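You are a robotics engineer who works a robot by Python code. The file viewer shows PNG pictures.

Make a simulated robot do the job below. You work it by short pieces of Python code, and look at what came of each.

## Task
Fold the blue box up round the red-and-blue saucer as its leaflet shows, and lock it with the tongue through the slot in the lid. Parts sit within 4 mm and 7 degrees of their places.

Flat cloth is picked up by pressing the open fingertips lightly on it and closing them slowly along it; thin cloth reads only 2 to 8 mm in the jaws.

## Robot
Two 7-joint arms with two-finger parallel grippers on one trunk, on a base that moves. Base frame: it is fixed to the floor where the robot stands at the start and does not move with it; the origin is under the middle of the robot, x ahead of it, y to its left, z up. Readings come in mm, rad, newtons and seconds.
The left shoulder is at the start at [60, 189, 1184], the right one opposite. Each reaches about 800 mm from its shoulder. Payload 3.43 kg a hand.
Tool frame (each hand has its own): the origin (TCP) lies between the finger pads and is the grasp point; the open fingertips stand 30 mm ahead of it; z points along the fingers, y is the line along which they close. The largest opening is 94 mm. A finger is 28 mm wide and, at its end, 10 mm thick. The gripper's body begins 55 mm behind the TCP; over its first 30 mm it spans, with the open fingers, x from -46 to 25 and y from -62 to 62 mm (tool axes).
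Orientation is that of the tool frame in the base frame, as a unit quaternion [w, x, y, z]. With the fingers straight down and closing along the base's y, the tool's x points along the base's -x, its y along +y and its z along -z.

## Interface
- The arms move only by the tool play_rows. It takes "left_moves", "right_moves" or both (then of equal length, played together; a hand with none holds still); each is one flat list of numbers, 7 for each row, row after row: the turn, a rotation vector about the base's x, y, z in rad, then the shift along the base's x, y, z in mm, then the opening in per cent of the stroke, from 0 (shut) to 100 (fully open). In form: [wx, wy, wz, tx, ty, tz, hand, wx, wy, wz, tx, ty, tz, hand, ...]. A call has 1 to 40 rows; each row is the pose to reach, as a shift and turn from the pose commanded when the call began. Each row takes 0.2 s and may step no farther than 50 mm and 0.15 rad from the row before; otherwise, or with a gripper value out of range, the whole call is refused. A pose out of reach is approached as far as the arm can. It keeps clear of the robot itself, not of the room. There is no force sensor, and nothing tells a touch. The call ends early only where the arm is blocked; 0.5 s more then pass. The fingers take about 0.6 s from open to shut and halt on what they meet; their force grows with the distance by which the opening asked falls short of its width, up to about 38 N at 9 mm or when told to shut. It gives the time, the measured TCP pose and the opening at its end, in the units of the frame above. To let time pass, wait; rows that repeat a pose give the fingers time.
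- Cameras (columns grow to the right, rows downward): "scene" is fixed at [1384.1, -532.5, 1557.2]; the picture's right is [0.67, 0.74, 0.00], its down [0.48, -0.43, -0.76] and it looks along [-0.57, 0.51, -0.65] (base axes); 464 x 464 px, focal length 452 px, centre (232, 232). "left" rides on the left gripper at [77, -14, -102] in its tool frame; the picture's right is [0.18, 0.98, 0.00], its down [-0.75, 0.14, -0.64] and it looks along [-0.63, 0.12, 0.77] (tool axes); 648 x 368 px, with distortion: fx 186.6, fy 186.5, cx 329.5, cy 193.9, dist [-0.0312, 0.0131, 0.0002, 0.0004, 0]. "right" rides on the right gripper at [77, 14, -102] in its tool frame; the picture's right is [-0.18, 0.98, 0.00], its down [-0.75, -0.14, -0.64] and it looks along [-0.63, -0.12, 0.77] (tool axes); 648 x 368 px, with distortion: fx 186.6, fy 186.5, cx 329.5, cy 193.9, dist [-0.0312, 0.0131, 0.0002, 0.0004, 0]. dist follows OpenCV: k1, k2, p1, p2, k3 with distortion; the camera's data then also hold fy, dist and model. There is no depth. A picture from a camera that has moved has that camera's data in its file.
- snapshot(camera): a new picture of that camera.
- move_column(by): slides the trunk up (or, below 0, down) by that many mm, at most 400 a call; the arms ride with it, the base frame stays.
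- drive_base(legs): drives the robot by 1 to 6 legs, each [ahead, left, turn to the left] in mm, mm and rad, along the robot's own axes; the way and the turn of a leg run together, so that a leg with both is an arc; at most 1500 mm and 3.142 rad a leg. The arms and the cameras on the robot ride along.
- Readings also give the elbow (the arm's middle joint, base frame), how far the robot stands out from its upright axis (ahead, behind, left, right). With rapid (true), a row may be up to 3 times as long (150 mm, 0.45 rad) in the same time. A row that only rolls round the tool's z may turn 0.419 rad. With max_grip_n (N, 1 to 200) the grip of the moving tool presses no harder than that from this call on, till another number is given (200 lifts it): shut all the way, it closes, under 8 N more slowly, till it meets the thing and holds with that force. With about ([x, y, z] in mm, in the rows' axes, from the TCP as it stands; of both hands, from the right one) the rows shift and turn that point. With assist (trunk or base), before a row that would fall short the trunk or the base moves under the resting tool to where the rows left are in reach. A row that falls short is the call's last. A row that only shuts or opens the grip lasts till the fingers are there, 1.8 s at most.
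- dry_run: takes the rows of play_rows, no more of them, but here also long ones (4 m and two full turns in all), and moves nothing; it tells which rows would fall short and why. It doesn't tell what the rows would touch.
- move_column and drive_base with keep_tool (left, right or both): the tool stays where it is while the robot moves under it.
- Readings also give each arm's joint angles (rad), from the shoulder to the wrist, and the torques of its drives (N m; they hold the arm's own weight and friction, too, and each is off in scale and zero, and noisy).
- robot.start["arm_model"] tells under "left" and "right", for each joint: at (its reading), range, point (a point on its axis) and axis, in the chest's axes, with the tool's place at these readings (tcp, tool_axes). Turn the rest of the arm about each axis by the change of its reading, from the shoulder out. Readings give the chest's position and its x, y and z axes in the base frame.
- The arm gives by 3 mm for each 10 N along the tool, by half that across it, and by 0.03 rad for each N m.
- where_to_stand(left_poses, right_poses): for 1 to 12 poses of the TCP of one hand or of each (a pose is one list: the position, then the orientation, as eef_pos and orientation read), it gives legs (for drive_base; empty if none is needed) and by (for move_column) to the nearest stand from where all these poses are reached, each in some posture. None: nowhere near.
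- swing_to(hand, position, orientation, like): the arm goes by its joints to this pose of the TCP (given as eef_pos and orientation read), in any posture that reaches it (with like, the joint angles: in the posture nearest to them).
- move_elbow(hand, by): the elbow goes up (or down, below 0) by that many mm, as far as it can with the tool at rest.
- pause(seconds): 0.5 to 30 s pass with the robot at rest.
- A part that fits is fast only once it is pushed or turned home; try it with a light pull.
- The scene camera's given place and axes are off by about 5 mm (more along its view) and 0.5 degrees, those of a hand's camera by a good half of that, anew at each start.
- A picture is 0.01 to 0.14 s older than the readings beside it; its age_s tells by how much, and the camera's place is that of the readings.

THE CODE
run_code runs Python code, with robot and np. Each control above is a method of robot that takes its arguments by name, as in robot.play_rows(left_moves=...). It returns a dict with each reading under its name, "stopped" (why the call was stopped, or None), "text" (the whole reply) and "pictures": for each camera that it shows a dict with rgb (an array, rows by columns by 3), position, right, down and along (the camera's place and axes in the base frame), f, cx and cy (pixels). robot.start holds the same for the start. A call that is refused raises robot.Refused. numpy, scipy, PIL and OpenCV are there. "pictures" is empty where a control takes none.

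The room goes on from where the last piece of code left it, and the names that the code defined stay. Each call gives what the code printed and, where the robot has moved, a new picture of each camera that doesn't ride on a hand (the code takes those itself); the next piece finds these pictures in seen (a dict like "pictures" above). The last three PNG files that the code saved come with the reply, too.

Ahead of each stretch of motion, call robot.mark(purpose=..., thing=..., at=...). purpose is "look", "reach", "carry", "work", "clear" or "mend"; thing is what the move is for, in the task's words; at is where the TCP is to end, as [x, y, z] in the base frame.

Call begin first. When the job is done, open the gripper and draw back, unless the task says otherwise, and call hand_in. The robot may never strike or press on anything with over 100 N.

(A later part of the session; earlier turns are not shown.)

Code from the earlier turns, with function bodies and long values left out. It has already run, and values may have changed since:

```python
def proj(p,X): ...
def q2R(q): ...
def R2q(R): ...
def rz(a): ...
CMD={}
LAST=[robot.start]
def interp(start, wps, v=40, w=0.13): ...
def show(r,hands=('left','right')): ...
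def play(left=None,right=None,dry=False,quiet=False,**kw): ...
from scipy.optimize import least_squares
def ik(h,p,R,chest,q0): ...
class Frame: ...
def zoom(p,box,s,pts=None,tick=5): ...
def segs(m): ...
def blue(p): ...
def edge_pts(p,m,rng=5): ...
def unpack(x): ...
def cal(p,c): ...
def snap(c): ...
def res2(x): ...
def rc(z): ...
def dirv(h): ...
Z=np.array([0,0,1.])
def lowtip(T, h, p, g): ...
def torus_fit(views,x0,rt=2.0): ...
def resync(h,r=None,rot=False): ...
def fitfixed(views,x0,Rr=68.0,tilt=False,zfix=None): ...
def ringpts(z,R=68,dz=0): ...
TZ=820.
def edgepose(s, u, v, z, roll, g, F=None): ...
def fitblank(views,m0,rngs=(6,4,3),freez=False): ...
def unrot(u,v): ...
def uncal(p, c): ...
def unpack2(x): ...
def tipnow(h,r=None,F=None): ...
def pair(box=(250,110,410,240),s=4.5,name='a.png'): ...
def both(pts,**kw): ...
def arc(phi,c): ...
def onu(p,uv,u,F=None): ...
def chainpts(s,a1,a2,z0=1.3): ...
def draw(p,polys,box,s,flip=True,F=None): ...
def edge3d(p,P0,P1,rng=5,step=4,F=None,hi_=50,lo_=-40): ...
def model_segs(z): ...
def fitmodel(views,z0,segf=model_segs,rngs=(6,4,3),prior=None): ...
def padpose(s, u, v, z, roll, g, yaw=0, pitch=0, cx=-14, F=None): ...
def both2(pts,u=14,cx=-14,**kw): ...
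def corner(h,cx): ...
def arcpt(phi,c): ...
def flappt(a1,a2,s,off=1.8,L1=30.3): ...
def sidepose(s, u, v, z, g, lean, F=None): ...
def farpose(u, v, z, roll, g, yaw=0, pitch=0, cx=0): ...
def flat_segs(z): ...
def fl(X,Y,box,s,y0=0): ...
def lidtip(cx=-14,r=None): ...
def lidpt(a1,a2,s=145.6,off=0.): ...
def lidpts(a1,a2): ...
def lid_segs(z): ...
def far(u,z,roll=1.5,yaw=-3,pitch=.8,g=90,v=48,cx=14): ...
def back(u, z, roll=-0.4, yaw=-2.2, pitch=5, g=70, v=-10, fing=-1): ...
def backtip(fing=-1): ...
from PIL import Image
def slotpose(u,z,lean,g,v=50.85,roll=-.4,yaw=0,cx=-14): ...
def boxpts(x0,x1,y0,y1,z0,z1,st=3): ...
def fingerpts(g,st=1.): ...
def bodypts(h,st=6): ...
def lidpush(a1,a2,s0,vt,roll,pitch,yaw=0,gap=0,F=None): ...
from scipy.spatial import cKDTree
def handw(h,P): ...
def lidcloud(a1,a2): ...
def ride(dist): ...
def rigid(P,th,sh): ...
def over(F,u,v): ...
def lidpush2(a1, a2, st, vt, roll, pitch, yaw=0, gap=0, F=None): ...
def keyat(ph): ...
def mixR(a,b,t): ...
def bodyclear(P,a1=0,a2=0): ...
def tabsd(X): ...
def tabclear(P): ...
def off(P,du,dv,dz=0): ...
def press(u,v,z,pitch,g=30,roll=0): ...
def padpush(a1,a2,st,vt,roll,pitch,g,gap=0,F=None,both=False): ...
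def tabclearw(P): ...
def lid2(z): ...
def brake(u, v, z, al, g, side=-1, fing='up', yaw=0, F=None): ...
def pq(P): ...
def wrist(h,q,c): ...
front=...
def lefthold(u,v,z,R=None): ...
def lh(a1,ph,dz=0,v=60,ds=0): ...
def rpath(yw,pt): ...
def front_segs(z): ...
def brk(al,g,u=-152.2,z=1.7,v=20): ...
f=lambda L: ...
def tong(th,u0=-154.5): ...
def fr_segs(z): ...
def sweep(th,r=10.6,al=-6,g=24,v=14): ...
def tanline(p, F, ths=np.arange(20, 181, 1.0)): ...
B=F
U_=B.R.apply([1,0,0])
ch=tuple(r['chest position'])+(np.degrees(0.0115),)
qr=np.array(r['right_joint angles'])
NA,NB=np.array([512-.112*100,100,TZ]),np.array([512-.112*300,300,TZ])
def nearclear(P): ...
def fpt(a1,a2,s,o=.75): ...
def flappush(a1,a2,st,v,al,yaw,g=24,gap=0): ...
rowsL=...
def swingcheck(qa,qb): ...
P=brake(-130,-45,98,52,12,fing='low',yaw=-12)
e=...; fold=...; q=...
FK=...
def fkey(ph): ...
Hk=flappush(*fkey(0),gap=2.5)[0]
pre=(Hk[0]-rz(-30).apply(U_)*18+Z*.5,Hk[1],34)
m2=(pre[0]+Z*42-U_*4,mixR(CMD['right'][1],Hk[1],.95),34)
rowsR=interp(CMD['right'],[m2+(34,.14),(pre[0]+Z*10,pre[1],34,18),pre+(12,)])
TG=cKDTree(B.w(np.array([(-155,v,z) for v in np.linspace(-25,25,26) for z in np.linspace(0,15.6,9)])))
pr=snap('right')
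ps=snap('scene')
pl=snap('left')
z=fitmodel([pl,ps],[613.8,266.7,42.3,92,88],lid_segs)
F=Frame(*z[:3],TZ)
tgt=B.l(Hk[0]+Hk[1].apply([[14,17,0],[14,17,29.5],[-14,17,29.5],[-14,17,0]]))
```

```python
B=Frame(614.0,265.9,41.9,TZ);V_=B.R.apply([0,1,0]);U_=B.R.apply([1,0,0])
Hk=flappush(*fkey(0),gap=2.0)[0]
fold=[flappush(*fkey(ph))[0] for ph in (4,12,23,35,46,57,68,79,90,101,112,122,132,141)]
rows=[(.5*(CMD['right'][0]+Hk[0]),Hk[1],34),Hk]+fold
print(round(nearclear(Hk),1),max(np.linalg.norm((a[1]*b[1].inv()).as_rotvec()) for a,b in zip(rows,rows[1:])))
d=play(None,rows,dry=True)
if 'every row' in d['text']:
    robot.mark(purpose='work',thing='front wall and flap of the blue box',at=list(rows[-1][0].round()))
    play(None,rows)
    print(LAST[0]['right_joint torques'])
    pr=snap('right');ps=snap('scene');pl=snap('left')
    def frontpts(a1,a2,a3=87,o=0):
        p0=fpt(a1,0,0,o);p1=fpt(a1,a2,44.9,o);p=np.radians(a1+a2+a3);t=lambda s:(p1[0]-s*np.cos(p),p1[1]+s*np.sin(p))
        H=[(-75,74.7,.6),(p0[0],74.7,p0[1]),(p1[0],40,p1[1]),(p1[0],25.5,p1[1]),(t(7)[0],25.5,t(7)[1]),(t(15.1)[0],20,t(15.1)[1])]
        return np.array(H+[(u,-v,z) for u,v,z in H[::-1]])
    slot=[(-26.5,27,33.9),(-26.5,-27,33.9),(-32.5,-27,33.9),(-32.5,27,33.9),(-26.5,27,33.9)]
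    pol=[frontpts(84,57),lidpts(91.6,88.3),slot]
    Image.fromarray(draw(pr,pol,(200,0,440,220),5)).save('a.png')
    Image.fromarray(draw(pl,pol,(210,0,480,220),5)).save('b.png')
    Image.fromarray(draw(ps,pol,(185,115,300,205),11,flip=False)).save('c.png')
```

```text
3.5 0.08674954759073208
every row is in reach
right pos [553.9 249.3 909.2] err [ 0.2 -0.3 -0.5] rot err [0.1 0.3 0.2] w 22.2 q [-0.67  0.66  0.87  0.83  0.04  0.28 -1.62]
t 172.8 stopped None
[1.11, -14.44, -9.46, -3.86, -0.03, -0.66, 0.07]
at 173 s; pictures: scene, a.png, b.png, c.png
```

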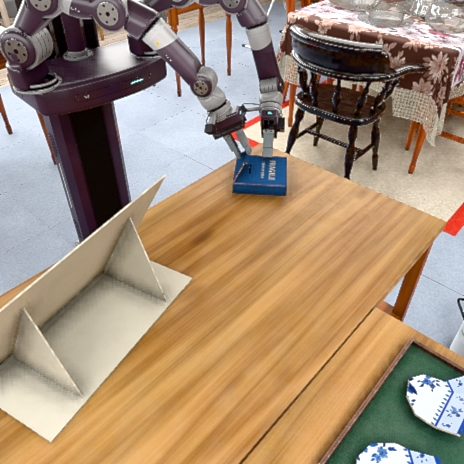

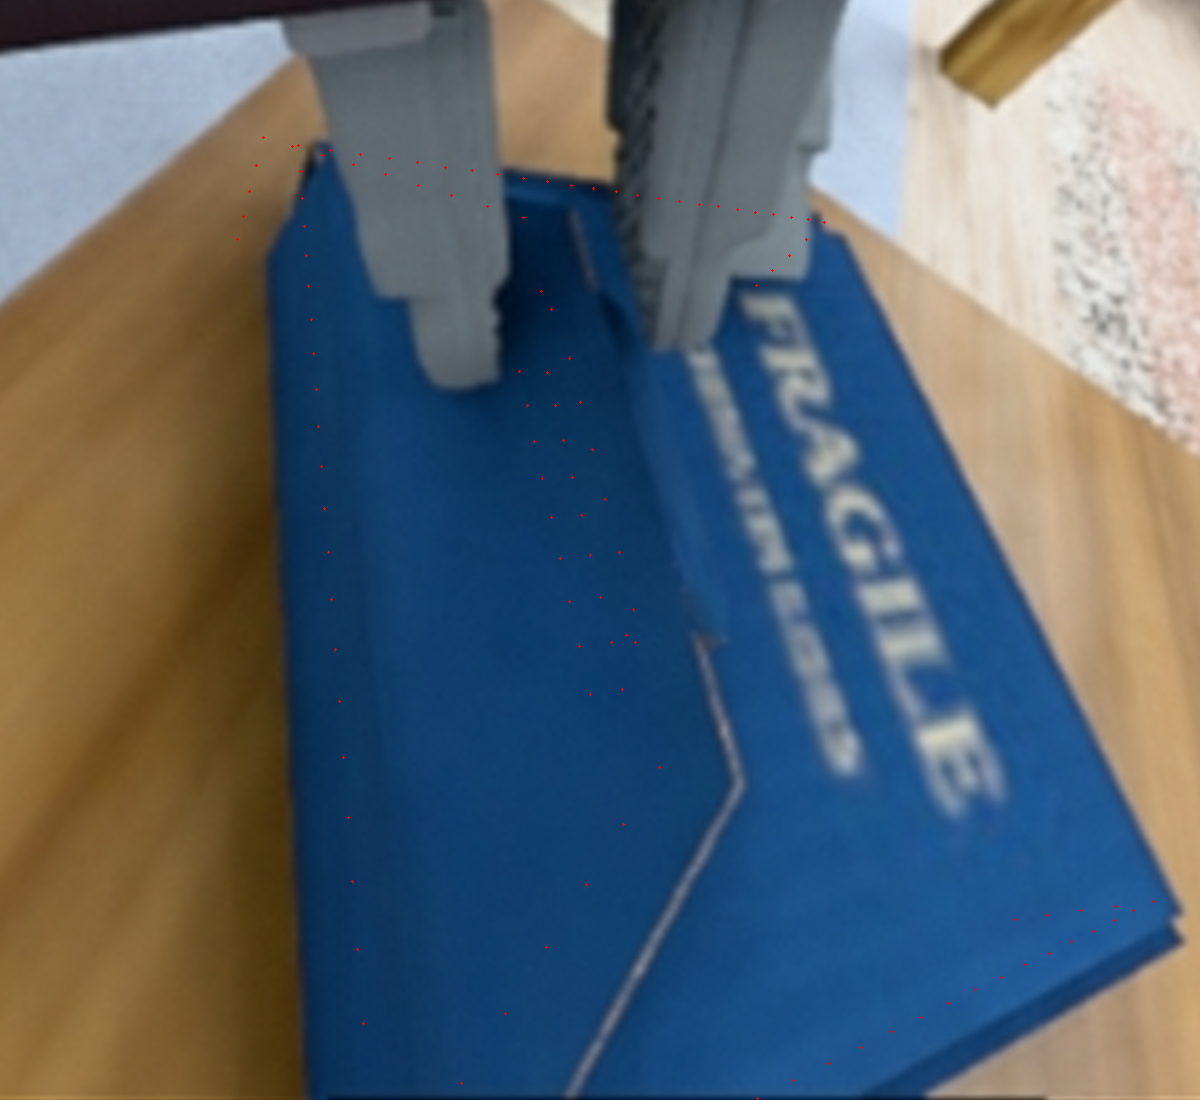

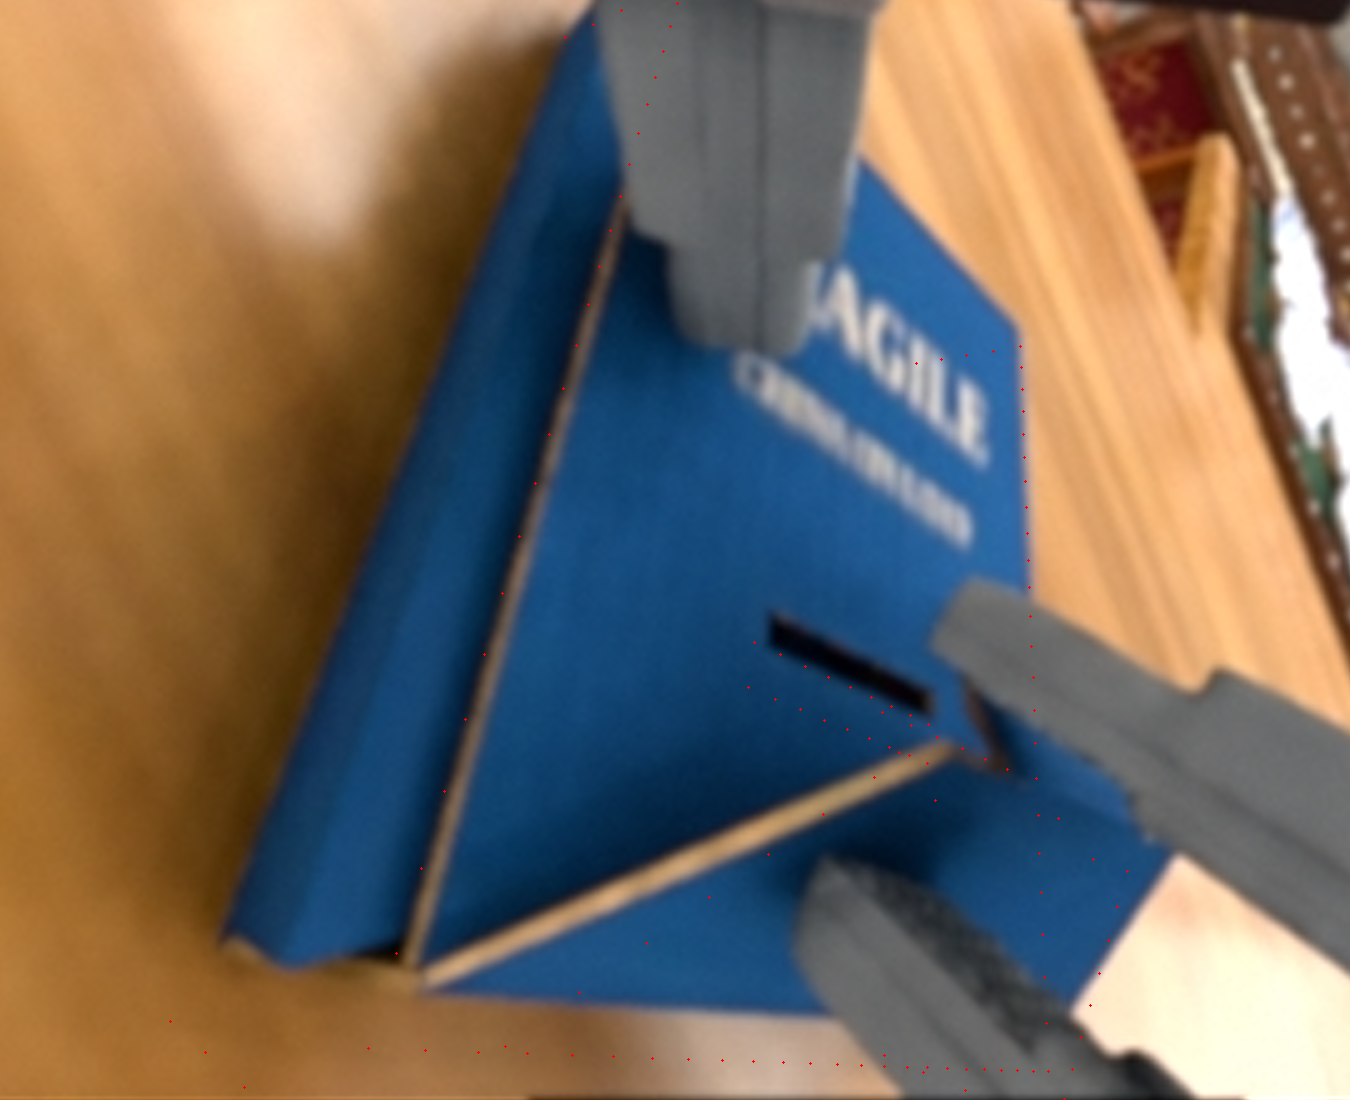

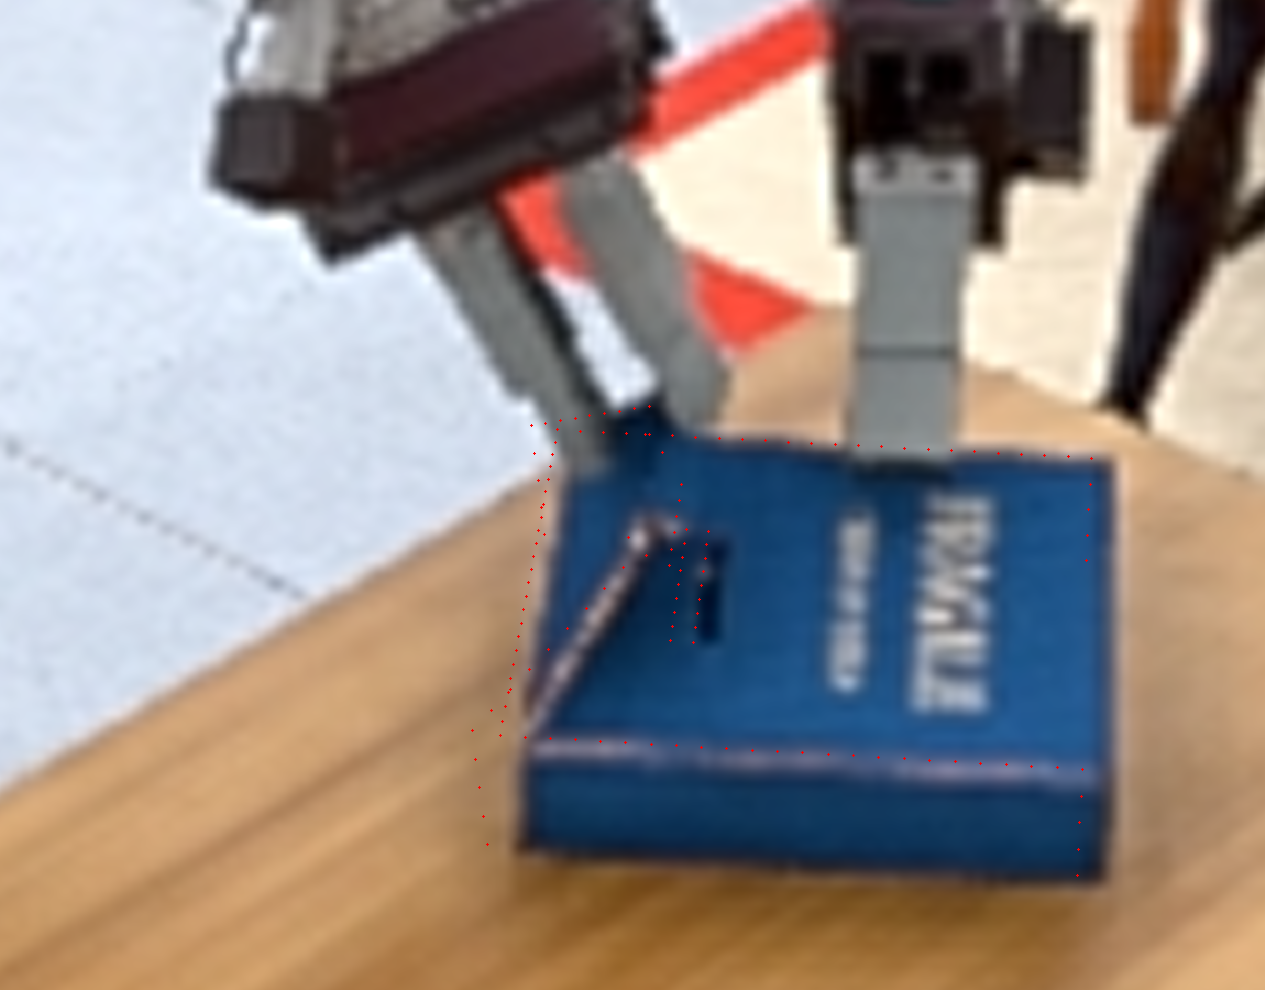

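```python
def unflip(box,s,X,Y):
    W=int((box[2]-box[0])*s);H=int((box[3]-box[1])*s);return np.array([box[0]+(W-1-X)/s,box[1]+(H-1-Y)/s])
def lidc(b1,b2,s,o=0):
    a,p=np.radians(b1),np.radians(b1+b2)
    return 75+32.5*np.cos(a)+s*np.cos(p)+o*np.sin(p),.6+32.5*np.sin(a)+s*np.sin(p)-o*np.cos(p)
def named(w):
    b1,b2,f1,f2,f3=w[3:8];D={}
    L=lambda s,v,o=.75:(lidc(b1,b2,s,o)[0],v,lidc(b1,b2,s,o)[1]);Fp=lambda s,v,o=0:(fpt(f1,f2,s,o)[0],v,fpt(f1,f2,s,o)[1])
    p1=fpt(f1,f2,44.9,0);p=np.radians(f1+f2+f3);T=lambda s,v:(p1[0]-s*np.cos(p),v,p1[1]+s*np.sin(p))
    for n,sg in (('l',1),('r',-1)):
        D['fc'+n]=Fp(44.9,40*sg);D['fr'+n]=Fp(0,74.7*sg);D['tr'+n]=Fp(44.9,25.5*sg);D['lf'+n]=L(-.5,74.7*sg);D['ln'+n]=L(145.6,74.7*sg,0)
        D['sf'+n]=L(100.6,27*sg);D['sn'+n]=L(106.6,27*sg);D['bf'+n]=(-75.5,75.5*sg,0);D['bb'+n]=(75.5,75.5*sg,0);D['tt'+n]=T(15.1,20*sg);D['tk'+n]=T(7,25.5*sg)
    return D
def fitpts(obs,w0,sig=(30,30,10,3,2,8,30,2)):
    w0=np.array(w0,float);n=len(w0)
    def f(x):
        w=x[:n];D=named(w);F=Frame(*w[:3],TZ);r=[(w-w0)/np.array(sig)*.7,x[n:]/1.*.7]
        for i,(p,pts) in enumerate(obs):
            q=dict(p,position=p['position']+x[n+3*i:n+3*i+3])
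            for k,uv in pts.items(): r.append((proj(q,F.w(np.array([D[k]])))[0]-uv)*(1 if p['rgb'].shape[1]>500 else 1.5))
        return np.concatenate(r)
    s=least_squares(f,np.r_[w0,np.zeros(3*len(obs))],loss='soft_l1');print(s.x[:n].round(1),s.x[n:].round(1));print(s.fun[n+3*len(obs):].round(1));return s.x[:n],s.x[n:].reshape(-1,3)
A=lambda X,Y:unflip((200,0,440,220),5,X,Y);Bq=lambda X,Y:unflip((210,0,480,220),5,X,Y);Cq=lambda X,Y:np.array([185+X/11,115+Y/11])
obs=[(pr,dict(fcr=A(741,785),trr=A(700,638),fcl=A(574,212),lfr=A(1180,912),lfl=A(846,237))),
     (pl,dict(fcl=Bq(948,746),frl=Bq(420,982),sfl=Bq(773,612),snl=Bq(769,642),sfr=Bq(932,693),snr=Bq(928,716),lfr=Bq(1018,328),trl=Bq(1005,772))),
     (ps,dict(fcr=Cq(643,535),bfr=Cq(520,852),bbr=Cq(1105,882),lfl=Cq(1112,462)))]
w,e=fitpts(obs,[619,270.5,41.9,91,89,92,42,87])
D=named(w);F=Frame(*w[:3],TZ);print({k:np.round(D[k],1) for k in ('sfl','snl','ttl','trl','lnl','frl')})
r=LAST[0];Pm=np.array(r['right_eef_pos'])+e[0];Rm=q2R(r['right_orientation']);print('pad tip',F.l(Pm+Rm.apply([[14,11,29.5],[-14,11,29.5],[0,21,29.5]])).round(1))
print('left tip',F.l(np.array(r['left_eef_pos'])+e[1]+q2R(r['left_orientation']).apply([14,10,29.5])).round(1))
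```

```text
[621.  268.4  42.2  92.   87.9  93.6  32.8  87. ] [-0.9  0.1  0.5  0.3  0.4  0.5  0.5 -0.5 -0.9]
[ 0.2  0.6  0.1 -1.2  0.3  0.  -0.8  0.4  0.1  0.6 -0.1 -0.2 -0.1  0.2
  0.7  1.5  1.  -1.  -0.6  0.9 -1.2 -1.8 -0.6  0.   0.2  0.2 -0.2  1.2
 -1.1  0.   0.4  0.4  0.6 -0.3]
{'sfl': array([-26.7,  27. ,  34. ]), 'snl': array([-32.7,  27. ,  34. ]), 'ttl': array([-33.6,  20. ,  63. ]), 'trl': array([-46.2,  25.5,  71.3]), 'lnl': array([-71.7,  74.7,  33.4]), 'frl': array([-72.8,  74.7,  35.1])}
pad tip [[-59.4  17.6  58.5]
 [-58.1  45.6  58.6]
 [-67.6  32.   53.8]]
left tip [ 3.  59.6 34.8]
at 173 s; pictures: none, as the robot has not moved
```

```python
B=F;V_=B.R.apply([0,1,0]);U_=B.R.apply([1,0,0])
P,R,g=CMD['right'];cm=B.l(P+R.apply([0,g/2,29.5]));print('cmd pad tip',cm.round(1))
def onflap(f1,be,s,al,g,v,dz=0,du=0):
    u,z=fpt(f1,180-be-f1,s);return brake(u+du,v,z+dz,al,g,fing='low',yaw=-2.5)
u,z=fpt(93.6,32.8,27.2);print(u,z);du,dz=cm[0]-u,cm[2]-z;vv=cm[1]
rows=[onflap(f1,be,27.2,al,28,vv,dz,du) for f1,be,al in ((92,48,27),(89.5,41,26),(87,34,24),(85.8,28,22),(85.3,24,21))]
LT=cKDTree(handw('left',CMD['left']));print([round(LT.query(handw('right',P))[0].min()) for P in rows],du,dz)
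d=play(None,rows,dry=True)
if 'every row' in d['text']:
    robot.mark(purpose='work',thing='tongue of the blue box into the slot',at=list(rows[-1][0].round()))
    play(None,rows)
    pr=snap('right');ps=snap('scene');pl=snap('left')
    Image.fromarray(zoom(pr,(200,0,440,220),5,None,0)[::-1,::-1]).save('a.png')
    Image.fromarray(zoom(pl,(250,0,420,130),8,None,0)[::-1,::-1]).save('b.png')
    Image.fromarray(zoom(ps,(215,135,300,205),14,None,0)).save('c.png')
```

```text
cmd pad tip [-58.1  31.2  58.5]
-57.29012465668201 57.46990025665183
[30, 26, 22, 18, 15] -0.7877609068776721 1.073883010243442
every row is in reach
right pos [563.6 256.8 904.4] err [1.7 0.1 3.9] rot err [ 0.1 -0.3  0.3] w 28.0 q [-0.67  0.83  0.72  0.72  0.01  0.51 -1.6 ]
t 174.1 stopped None
at 174 s; pictures: scene, a.png, b.png, c.png
```

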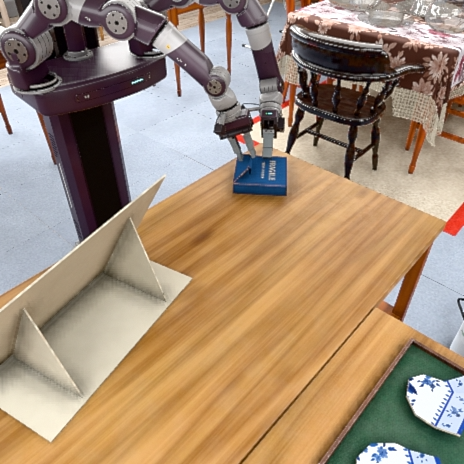

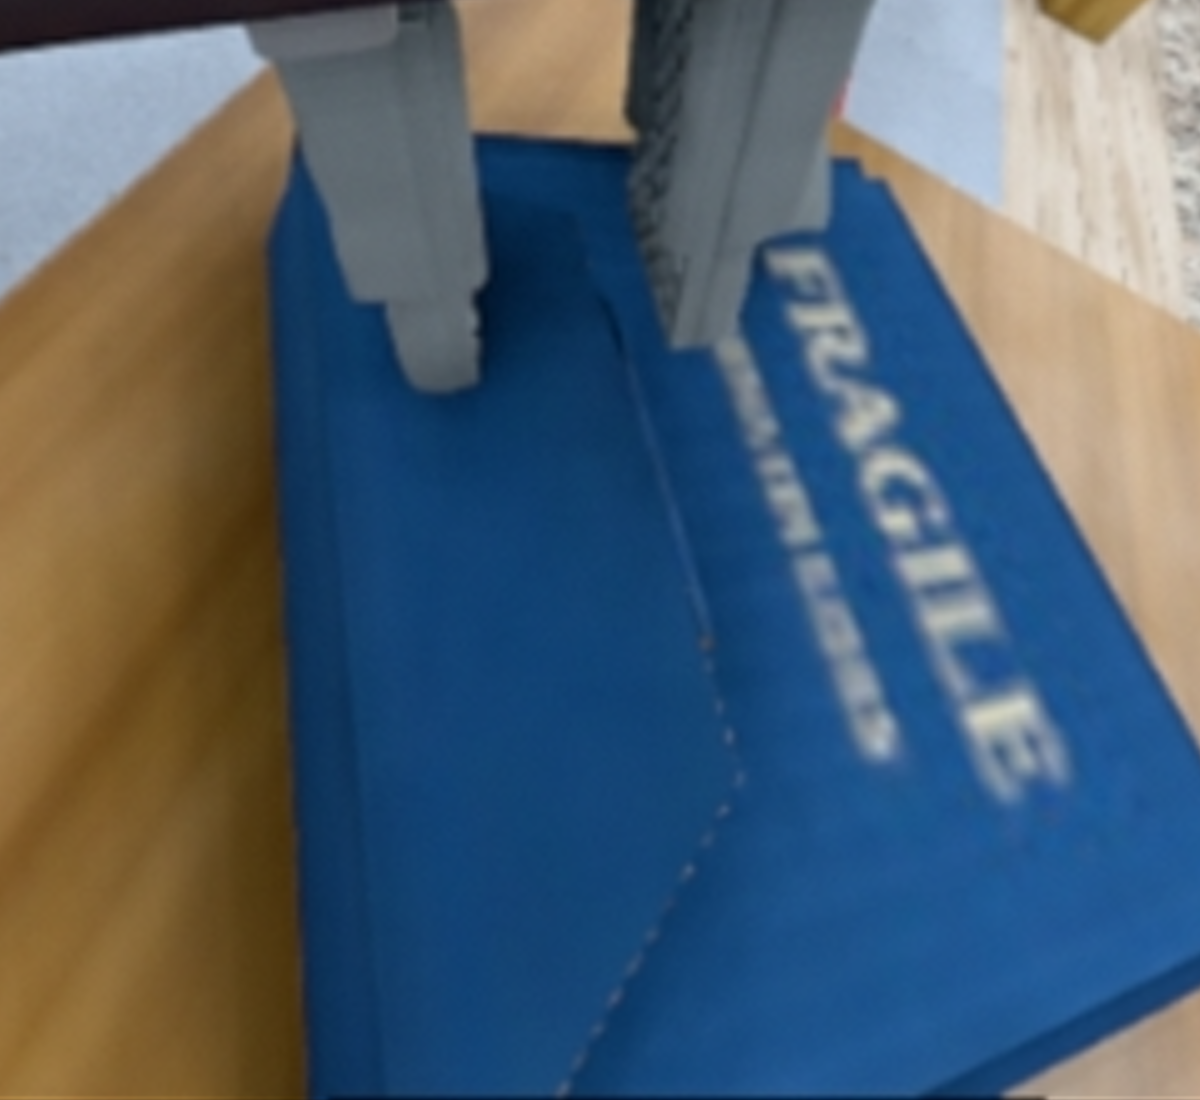

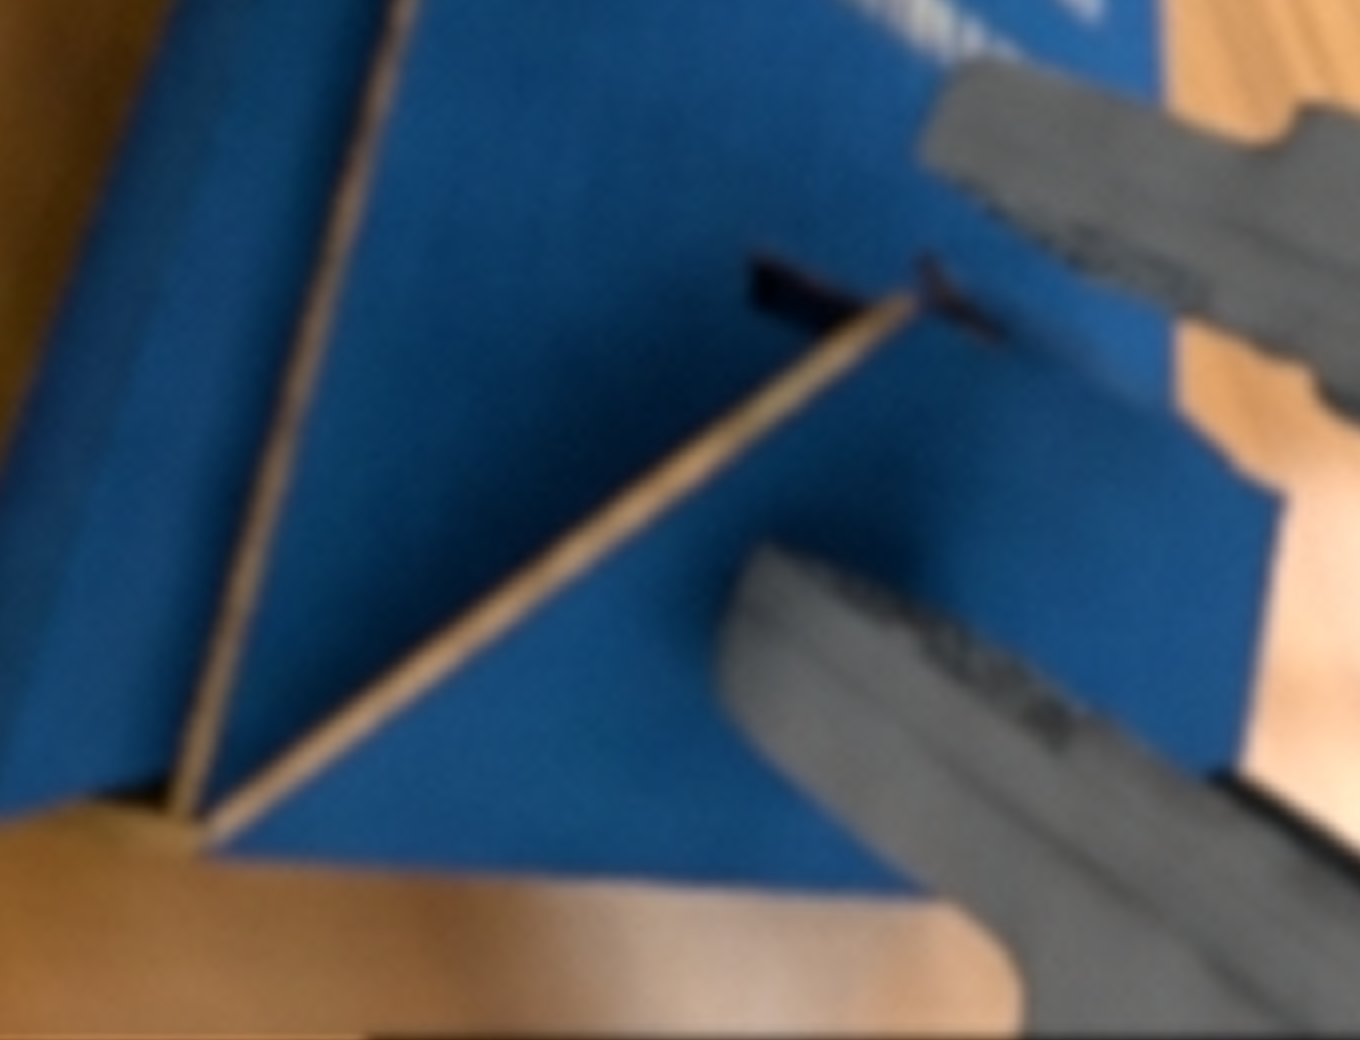

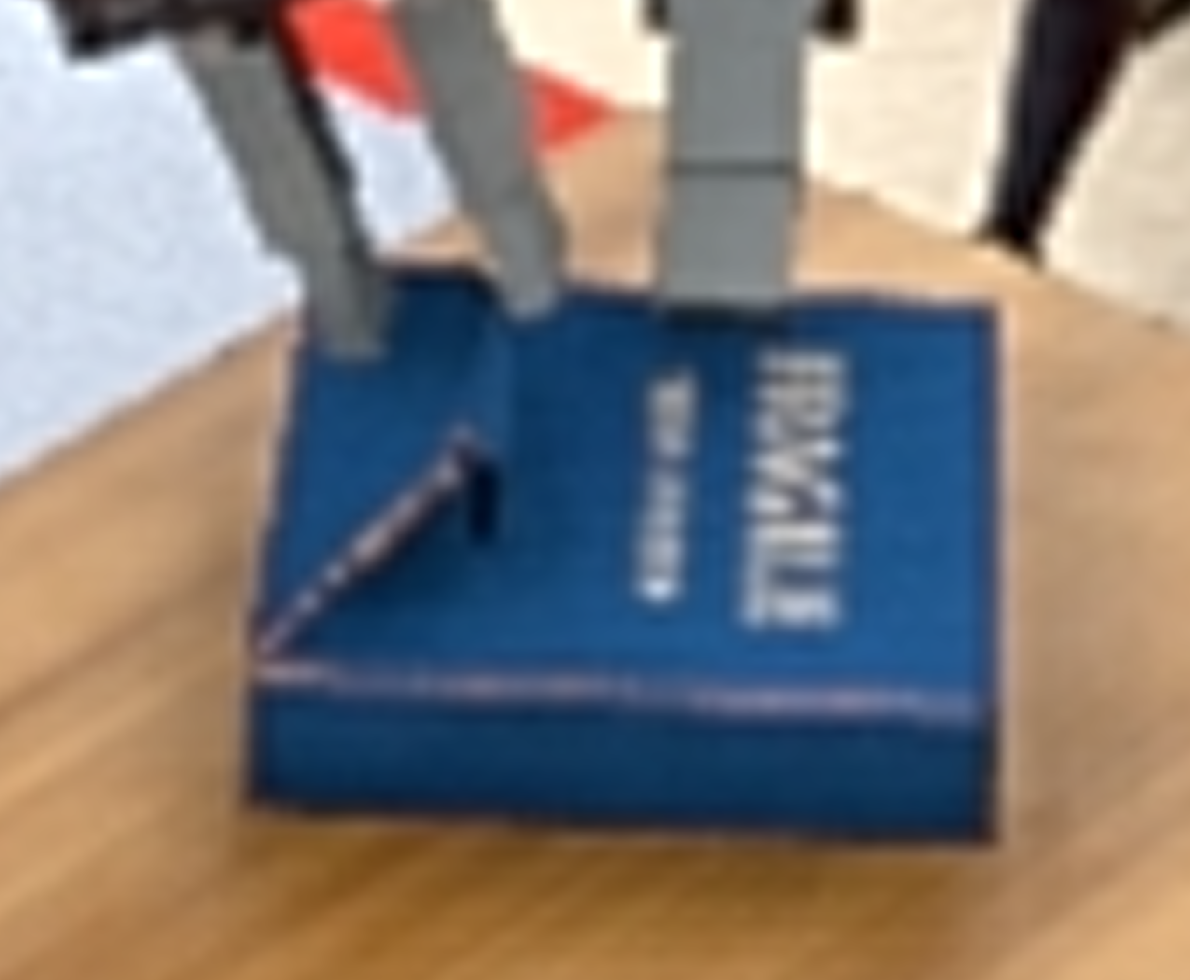

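```python
A=lambda X,Y:unflip((200,0,440,220),5,X,Y);Bq=lambda X,Y:unflip((250,0,420,130),8,X,Y);Cq=lambda X,Y:np.array([215+X/14,135+Y/14])
obs=[(pr,dict(fcr=A(742,785),trr=A(705,642),fcl=A(574,212),lfl=A(884,180))),
     (pl,dict(fcl=Bq(912,298),frl=Bq(205,840),sfl=Bq(753,256),snl=Bq(749,303),trl=Bq(1003,338),fcr=Bq(1283,495),lnl=Bq(178,815))),
     (ps,dict(fcr=Cq(458,462),bfr=Cq(245,803),bbr=Cq(997,843),lfl=Cq(998,305),frr=Cq(262,648)))]
w,e=fitpts(obs,[621,268.4,42.2,92,88,91,55,87],sig=(2,2,1,2,1,8,30,2))
D=named(w);F=Frame(*w[:3],TZ);print({k:np.round(D[k],1) for k in ('sfl','snl','ttl','trl','lnl','frl')})
r=LAST[0];Pm=np.array(r['right_eef_pos'])+e[0];Rm=q2R(r['right_orientation']);print('pad tip',F.l(Pm+Rm.apply([[14,14,29.5],[-14,14,29.5],[0,24,29.5]])).round(1))
P,R,g=CMD['right'];print('cmd',F.l(P+R.apply([0,g/2,29.5])).round(1),r['right_joint torques'],r['left_joint torques'],np.array(r['left_eef_pos'])-CMD['left'][0])
```

```text
[621.1 268.4  42.6  92.5  87.8  93.9  52.6  87. ] [-0.3  1.4 -0.2  0.3 -0.   0.2  0.  -1.4 -1. ]
[-0.   1.   0.6 -0.4 -0.4 -0.7 -0.5  0.5 -0.2  0.1  0.1  0.1  0.2  1.7
  0.8 -1.   0.1 -0.6 -0.4  0.7 -0.5 -0.2  0.   0.2 -0.6  0.2  0.1  0.1
  0.5 -0.2 -0.9  1. ]
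{'sfl': array([-27. ,  27. ,  33.5]), 'snl': array([-33. ,  27. ,  33.4]), 'ttl': array([-26.2,  20. ,  47.8]), 'trl': array([-35.2,  25.5,  59.9]), 'lnl': array([-72. ,  74.7,  32.5]), 'frl': array([-72.6,  74.7,  35.1])}
pad tip [[-52.5  17.7  51.6]
 [-51.2  45.7  51.6]
 [-61.2  32.1  48. ]]
cmd [-54.   31.5  47.9] [0.33, -13.4, -8.61, -3.51, 0.03, -0.06, 0.08] [0.33, -18.6, -5.16, -2.01, 0.08, -0.66, 0.0] [0.029 1.848 1.42 ]
at 174 s; pictures: none, as the robot has not moved
```

```python
B=F;V_=B.R.apply([0,1,0]);U_=B.R.apply([1,0,0])
P,R,g=CMD['right'];cm=B.l(P+R.apply([0,g/2,29.5]))
rows=[brake(cm[0]+du,cm[1],cm[2]+dz,al,28,fing='low',yaw=-2.8) for du,dz,al in ((-1.8,-2.2,20),(-3.6,-3.8,19),(-4.8,-4.6,18))]
print([round(LT.query(handw('right',P))[0].min()) for P in rows])
d=play(None,rows,dry=True)
def shots():
    global pr,ps,pl
    pr=snap('right');ps=snap('scene');pl=snap('left')
    Image.fromarray(zoom(pr,(200,0,440,220),5,None,0)[::-1,::-1]).save('a.png')
    Image.fromarray(zoom(pl,(250,0,420,130),8,None,0)[::-1,::-1]).save('b.png')
    Image.fromarray(zoom(ps,(215,135,300,205),14,None,0)).save('c.png')
if 'every row' in d['text']:
    play(None,rows);print(LAST[0]['right_joint torques']);shots()
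```

```text
[13, 12, 11]
every row is in reach
right pos [561.6 255.7 899.1] err [1.9 1.2 3.4] rot err [0.3 0.  0.2] w 28.0 q [-0.67  0.88  0.67  0.7   0.02  0.58 -1.6 ]
t 175.0 stopped None
[-0.18, -14.23, -8.37, -2.81, -0.04, -0.06, 0.1]
at 175 s; pictures: scene, a.png, b.png, c.png
```

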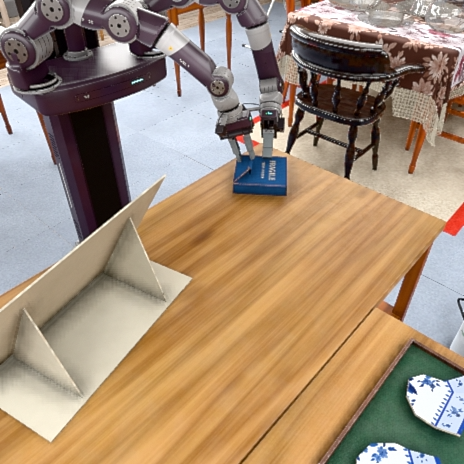

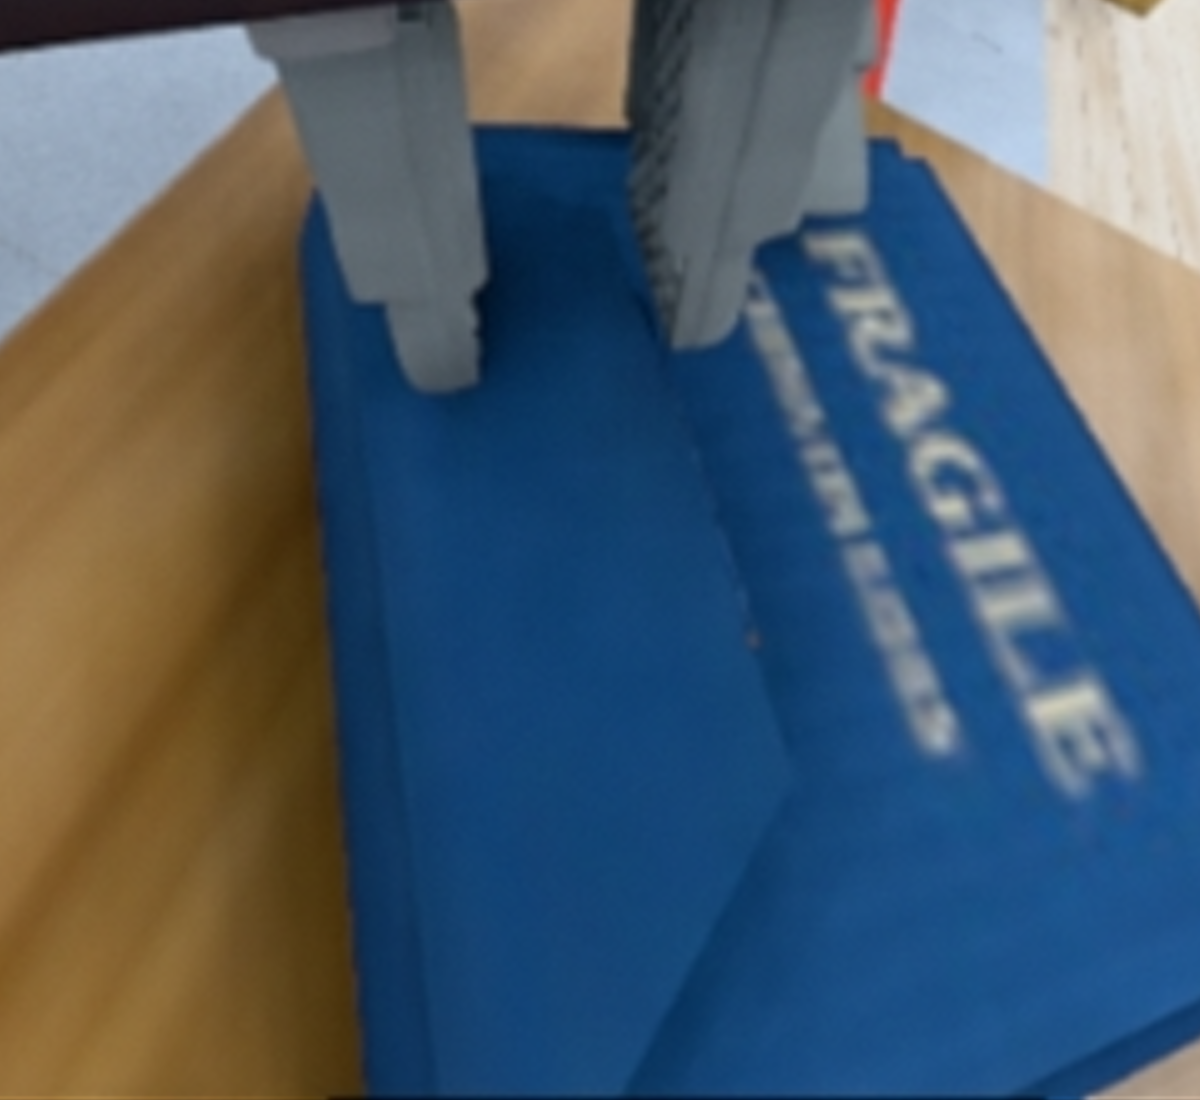

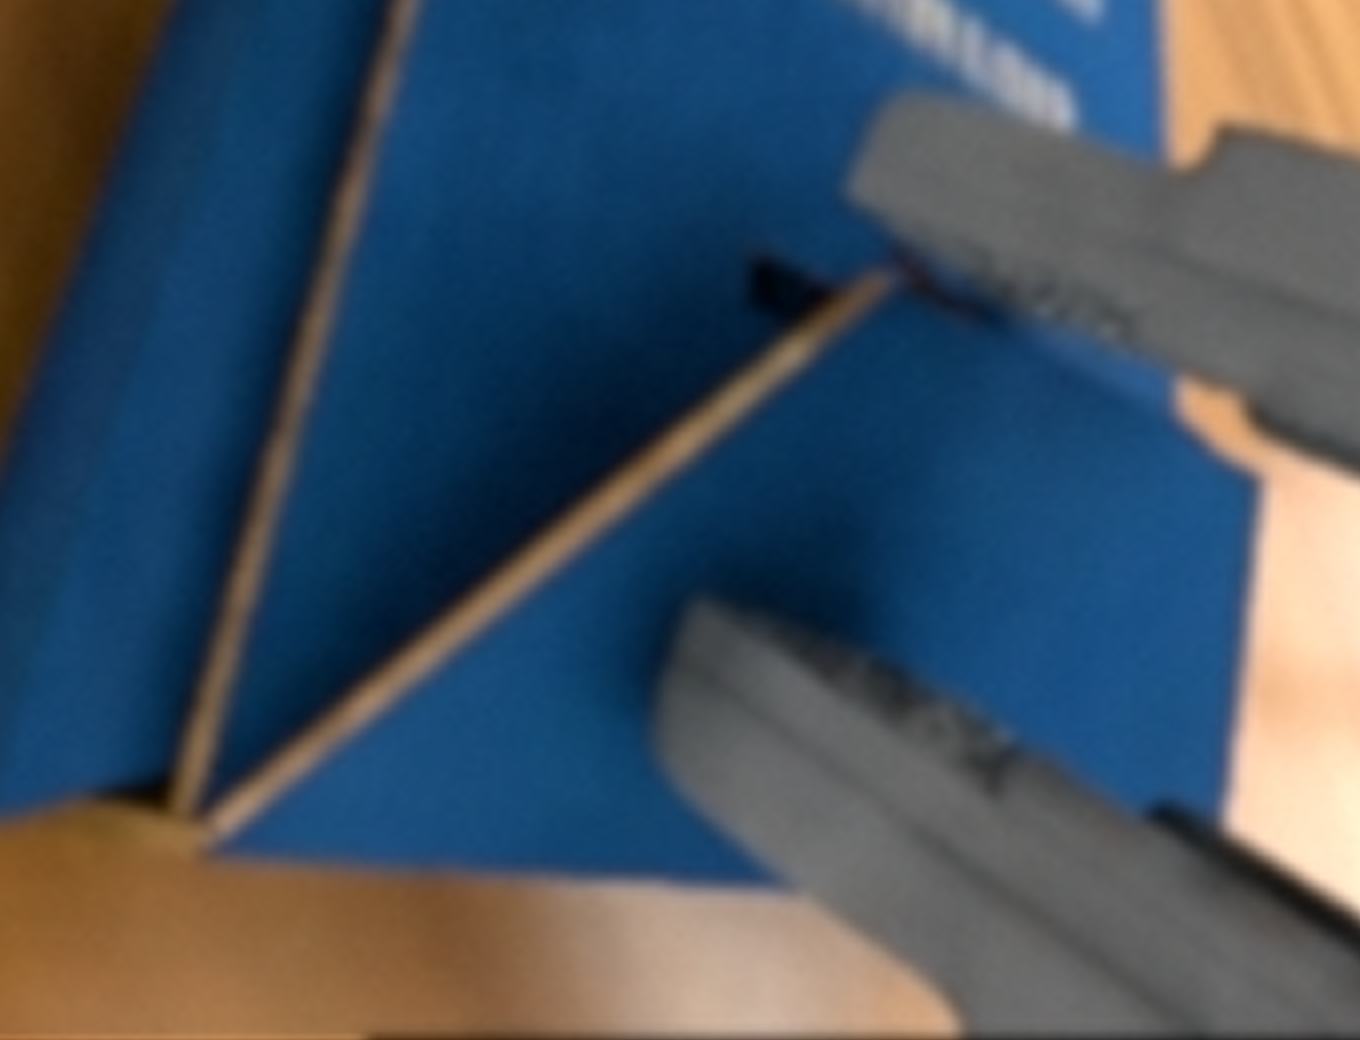

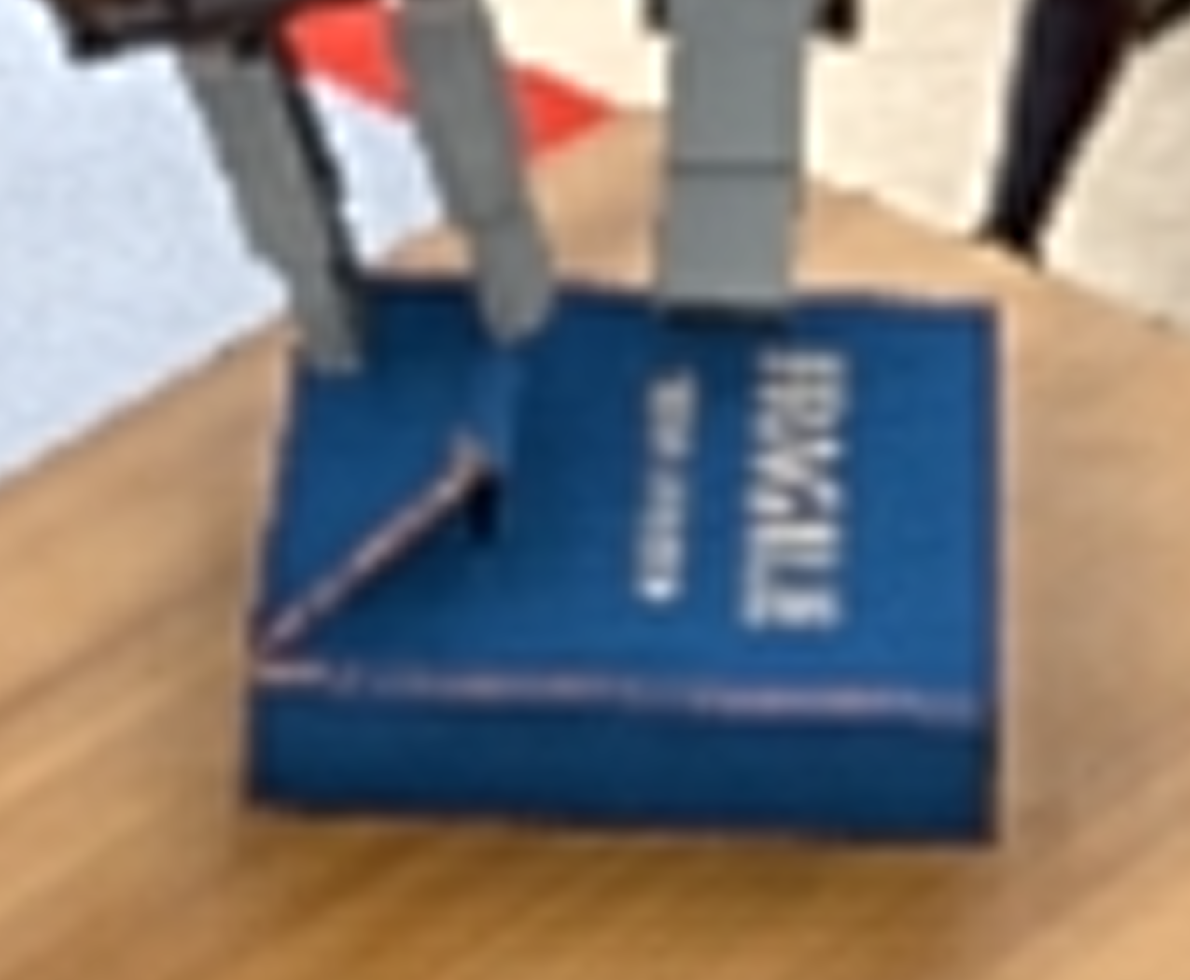

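```python
obs=[(pr,dict(fcr=A(797,780),trr=A(752,640),lfl=A(925,157))),
     (pl,dict(fcl=Bq(886,274),frl=Bq(205,840),sfl=Bq(753,256),snl=Bq(749,303),fcr=Bq(1262,475),lnl=Bq(178,815))),
     (ps,dict(fcr=Cq(466,468),bfr=Cq(245,803),bbr=Cq(997,843),lfl=Cq(998,305),frr=Cq(262,648)))]
w,e=fitpts(obs,w,sig=(.5,.5,.3,1,.5,8,30,2))
def report():
    D=named(w);F=Frame(*w[:3],TZ);print('beta',round(180-w[5]-w[6],1),{k:np.round(D[k],1) for k in ('sfl','snl','ttl','trl','frl')})
    r=LAST[0];Pm=np.array(r['right_eef_pos'])+e[0];Rm=q2R(r['right_orientation']);g=r['right_gripper_width'];print('pad tips',F.l(Pm+Rm.apply([[0,g/2,29.5],[0,-g/2,29.5]])).round(1))
report()
P,R,g=CMD['right'];cm=B.l(P+R.apply([0,g/2,29.5]));print(cm)
rows=[brake(cm[0]+du,cm[1]-dv,cm[2]+dz,al,34,fing='low',yaw=-2.8) for du,dv,dz,al in ((-.8,0,-1.8,17.3),(-2.6,0,-3.2,16.6),(-4.6,0,-4.0,16))]
print([round(LT.query(handw('right',P))[0].min()) for P in rows])
d=play(None,rows,dry=True)
if 'every row' in d['text']:
    play(None,rows);print(LAST[0]['right_joint torques']);shots()
```

```text
[621.2 268.5  42.6  92.5  87.8  94.   56.4  87. ] [-0.9  0.4 -0.6  0.5  0.1  0.1  0.1 -1.3 -1.2]
[ 0.1  0.6  0.1 -0.3 -0.1 -0.3 -0.3 -0.2  0.1  0.1  0.2  1.7  0.8 -1.
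 -0.1  0.5 -0.5 -0.3  0.   0.6 -0.6  0.1  0.1  0.   0.5 -0.3 -0.8  0.9]
beta 29.7 {'sfl': array([-27. ,  27. ,  33.5]), 'snl': array([-33. ,  27. ,  33.4]), 'ttl': array([-25.4,  20. ,  44.6]), 'trl': array([-33.6,  25.5,  57.3]), 'frl': array([-72.6,  74.7,  35.1])}
pad tips [[-57.1  32.   46.1]
 [-30.5  30.8  54.8]]
[-58.828  31.548  43.306]
[10, 10, 10]
every row is in reach
right pos [561.3 253.7 895.7] err [ 1.9 -0.3  3.4] rot err [0.3 0.4 0. ] w 33.5 q [-0.67  0.91  0.64  0.67  0.02  0.64 -1.6 ]
t 175.9 stopped None
[0.45, -13.29, -8.01, -2.89, -0.09, 0.22, 0.12]
at 176 s; pictures: scene, a.png, b.png, c.png
```

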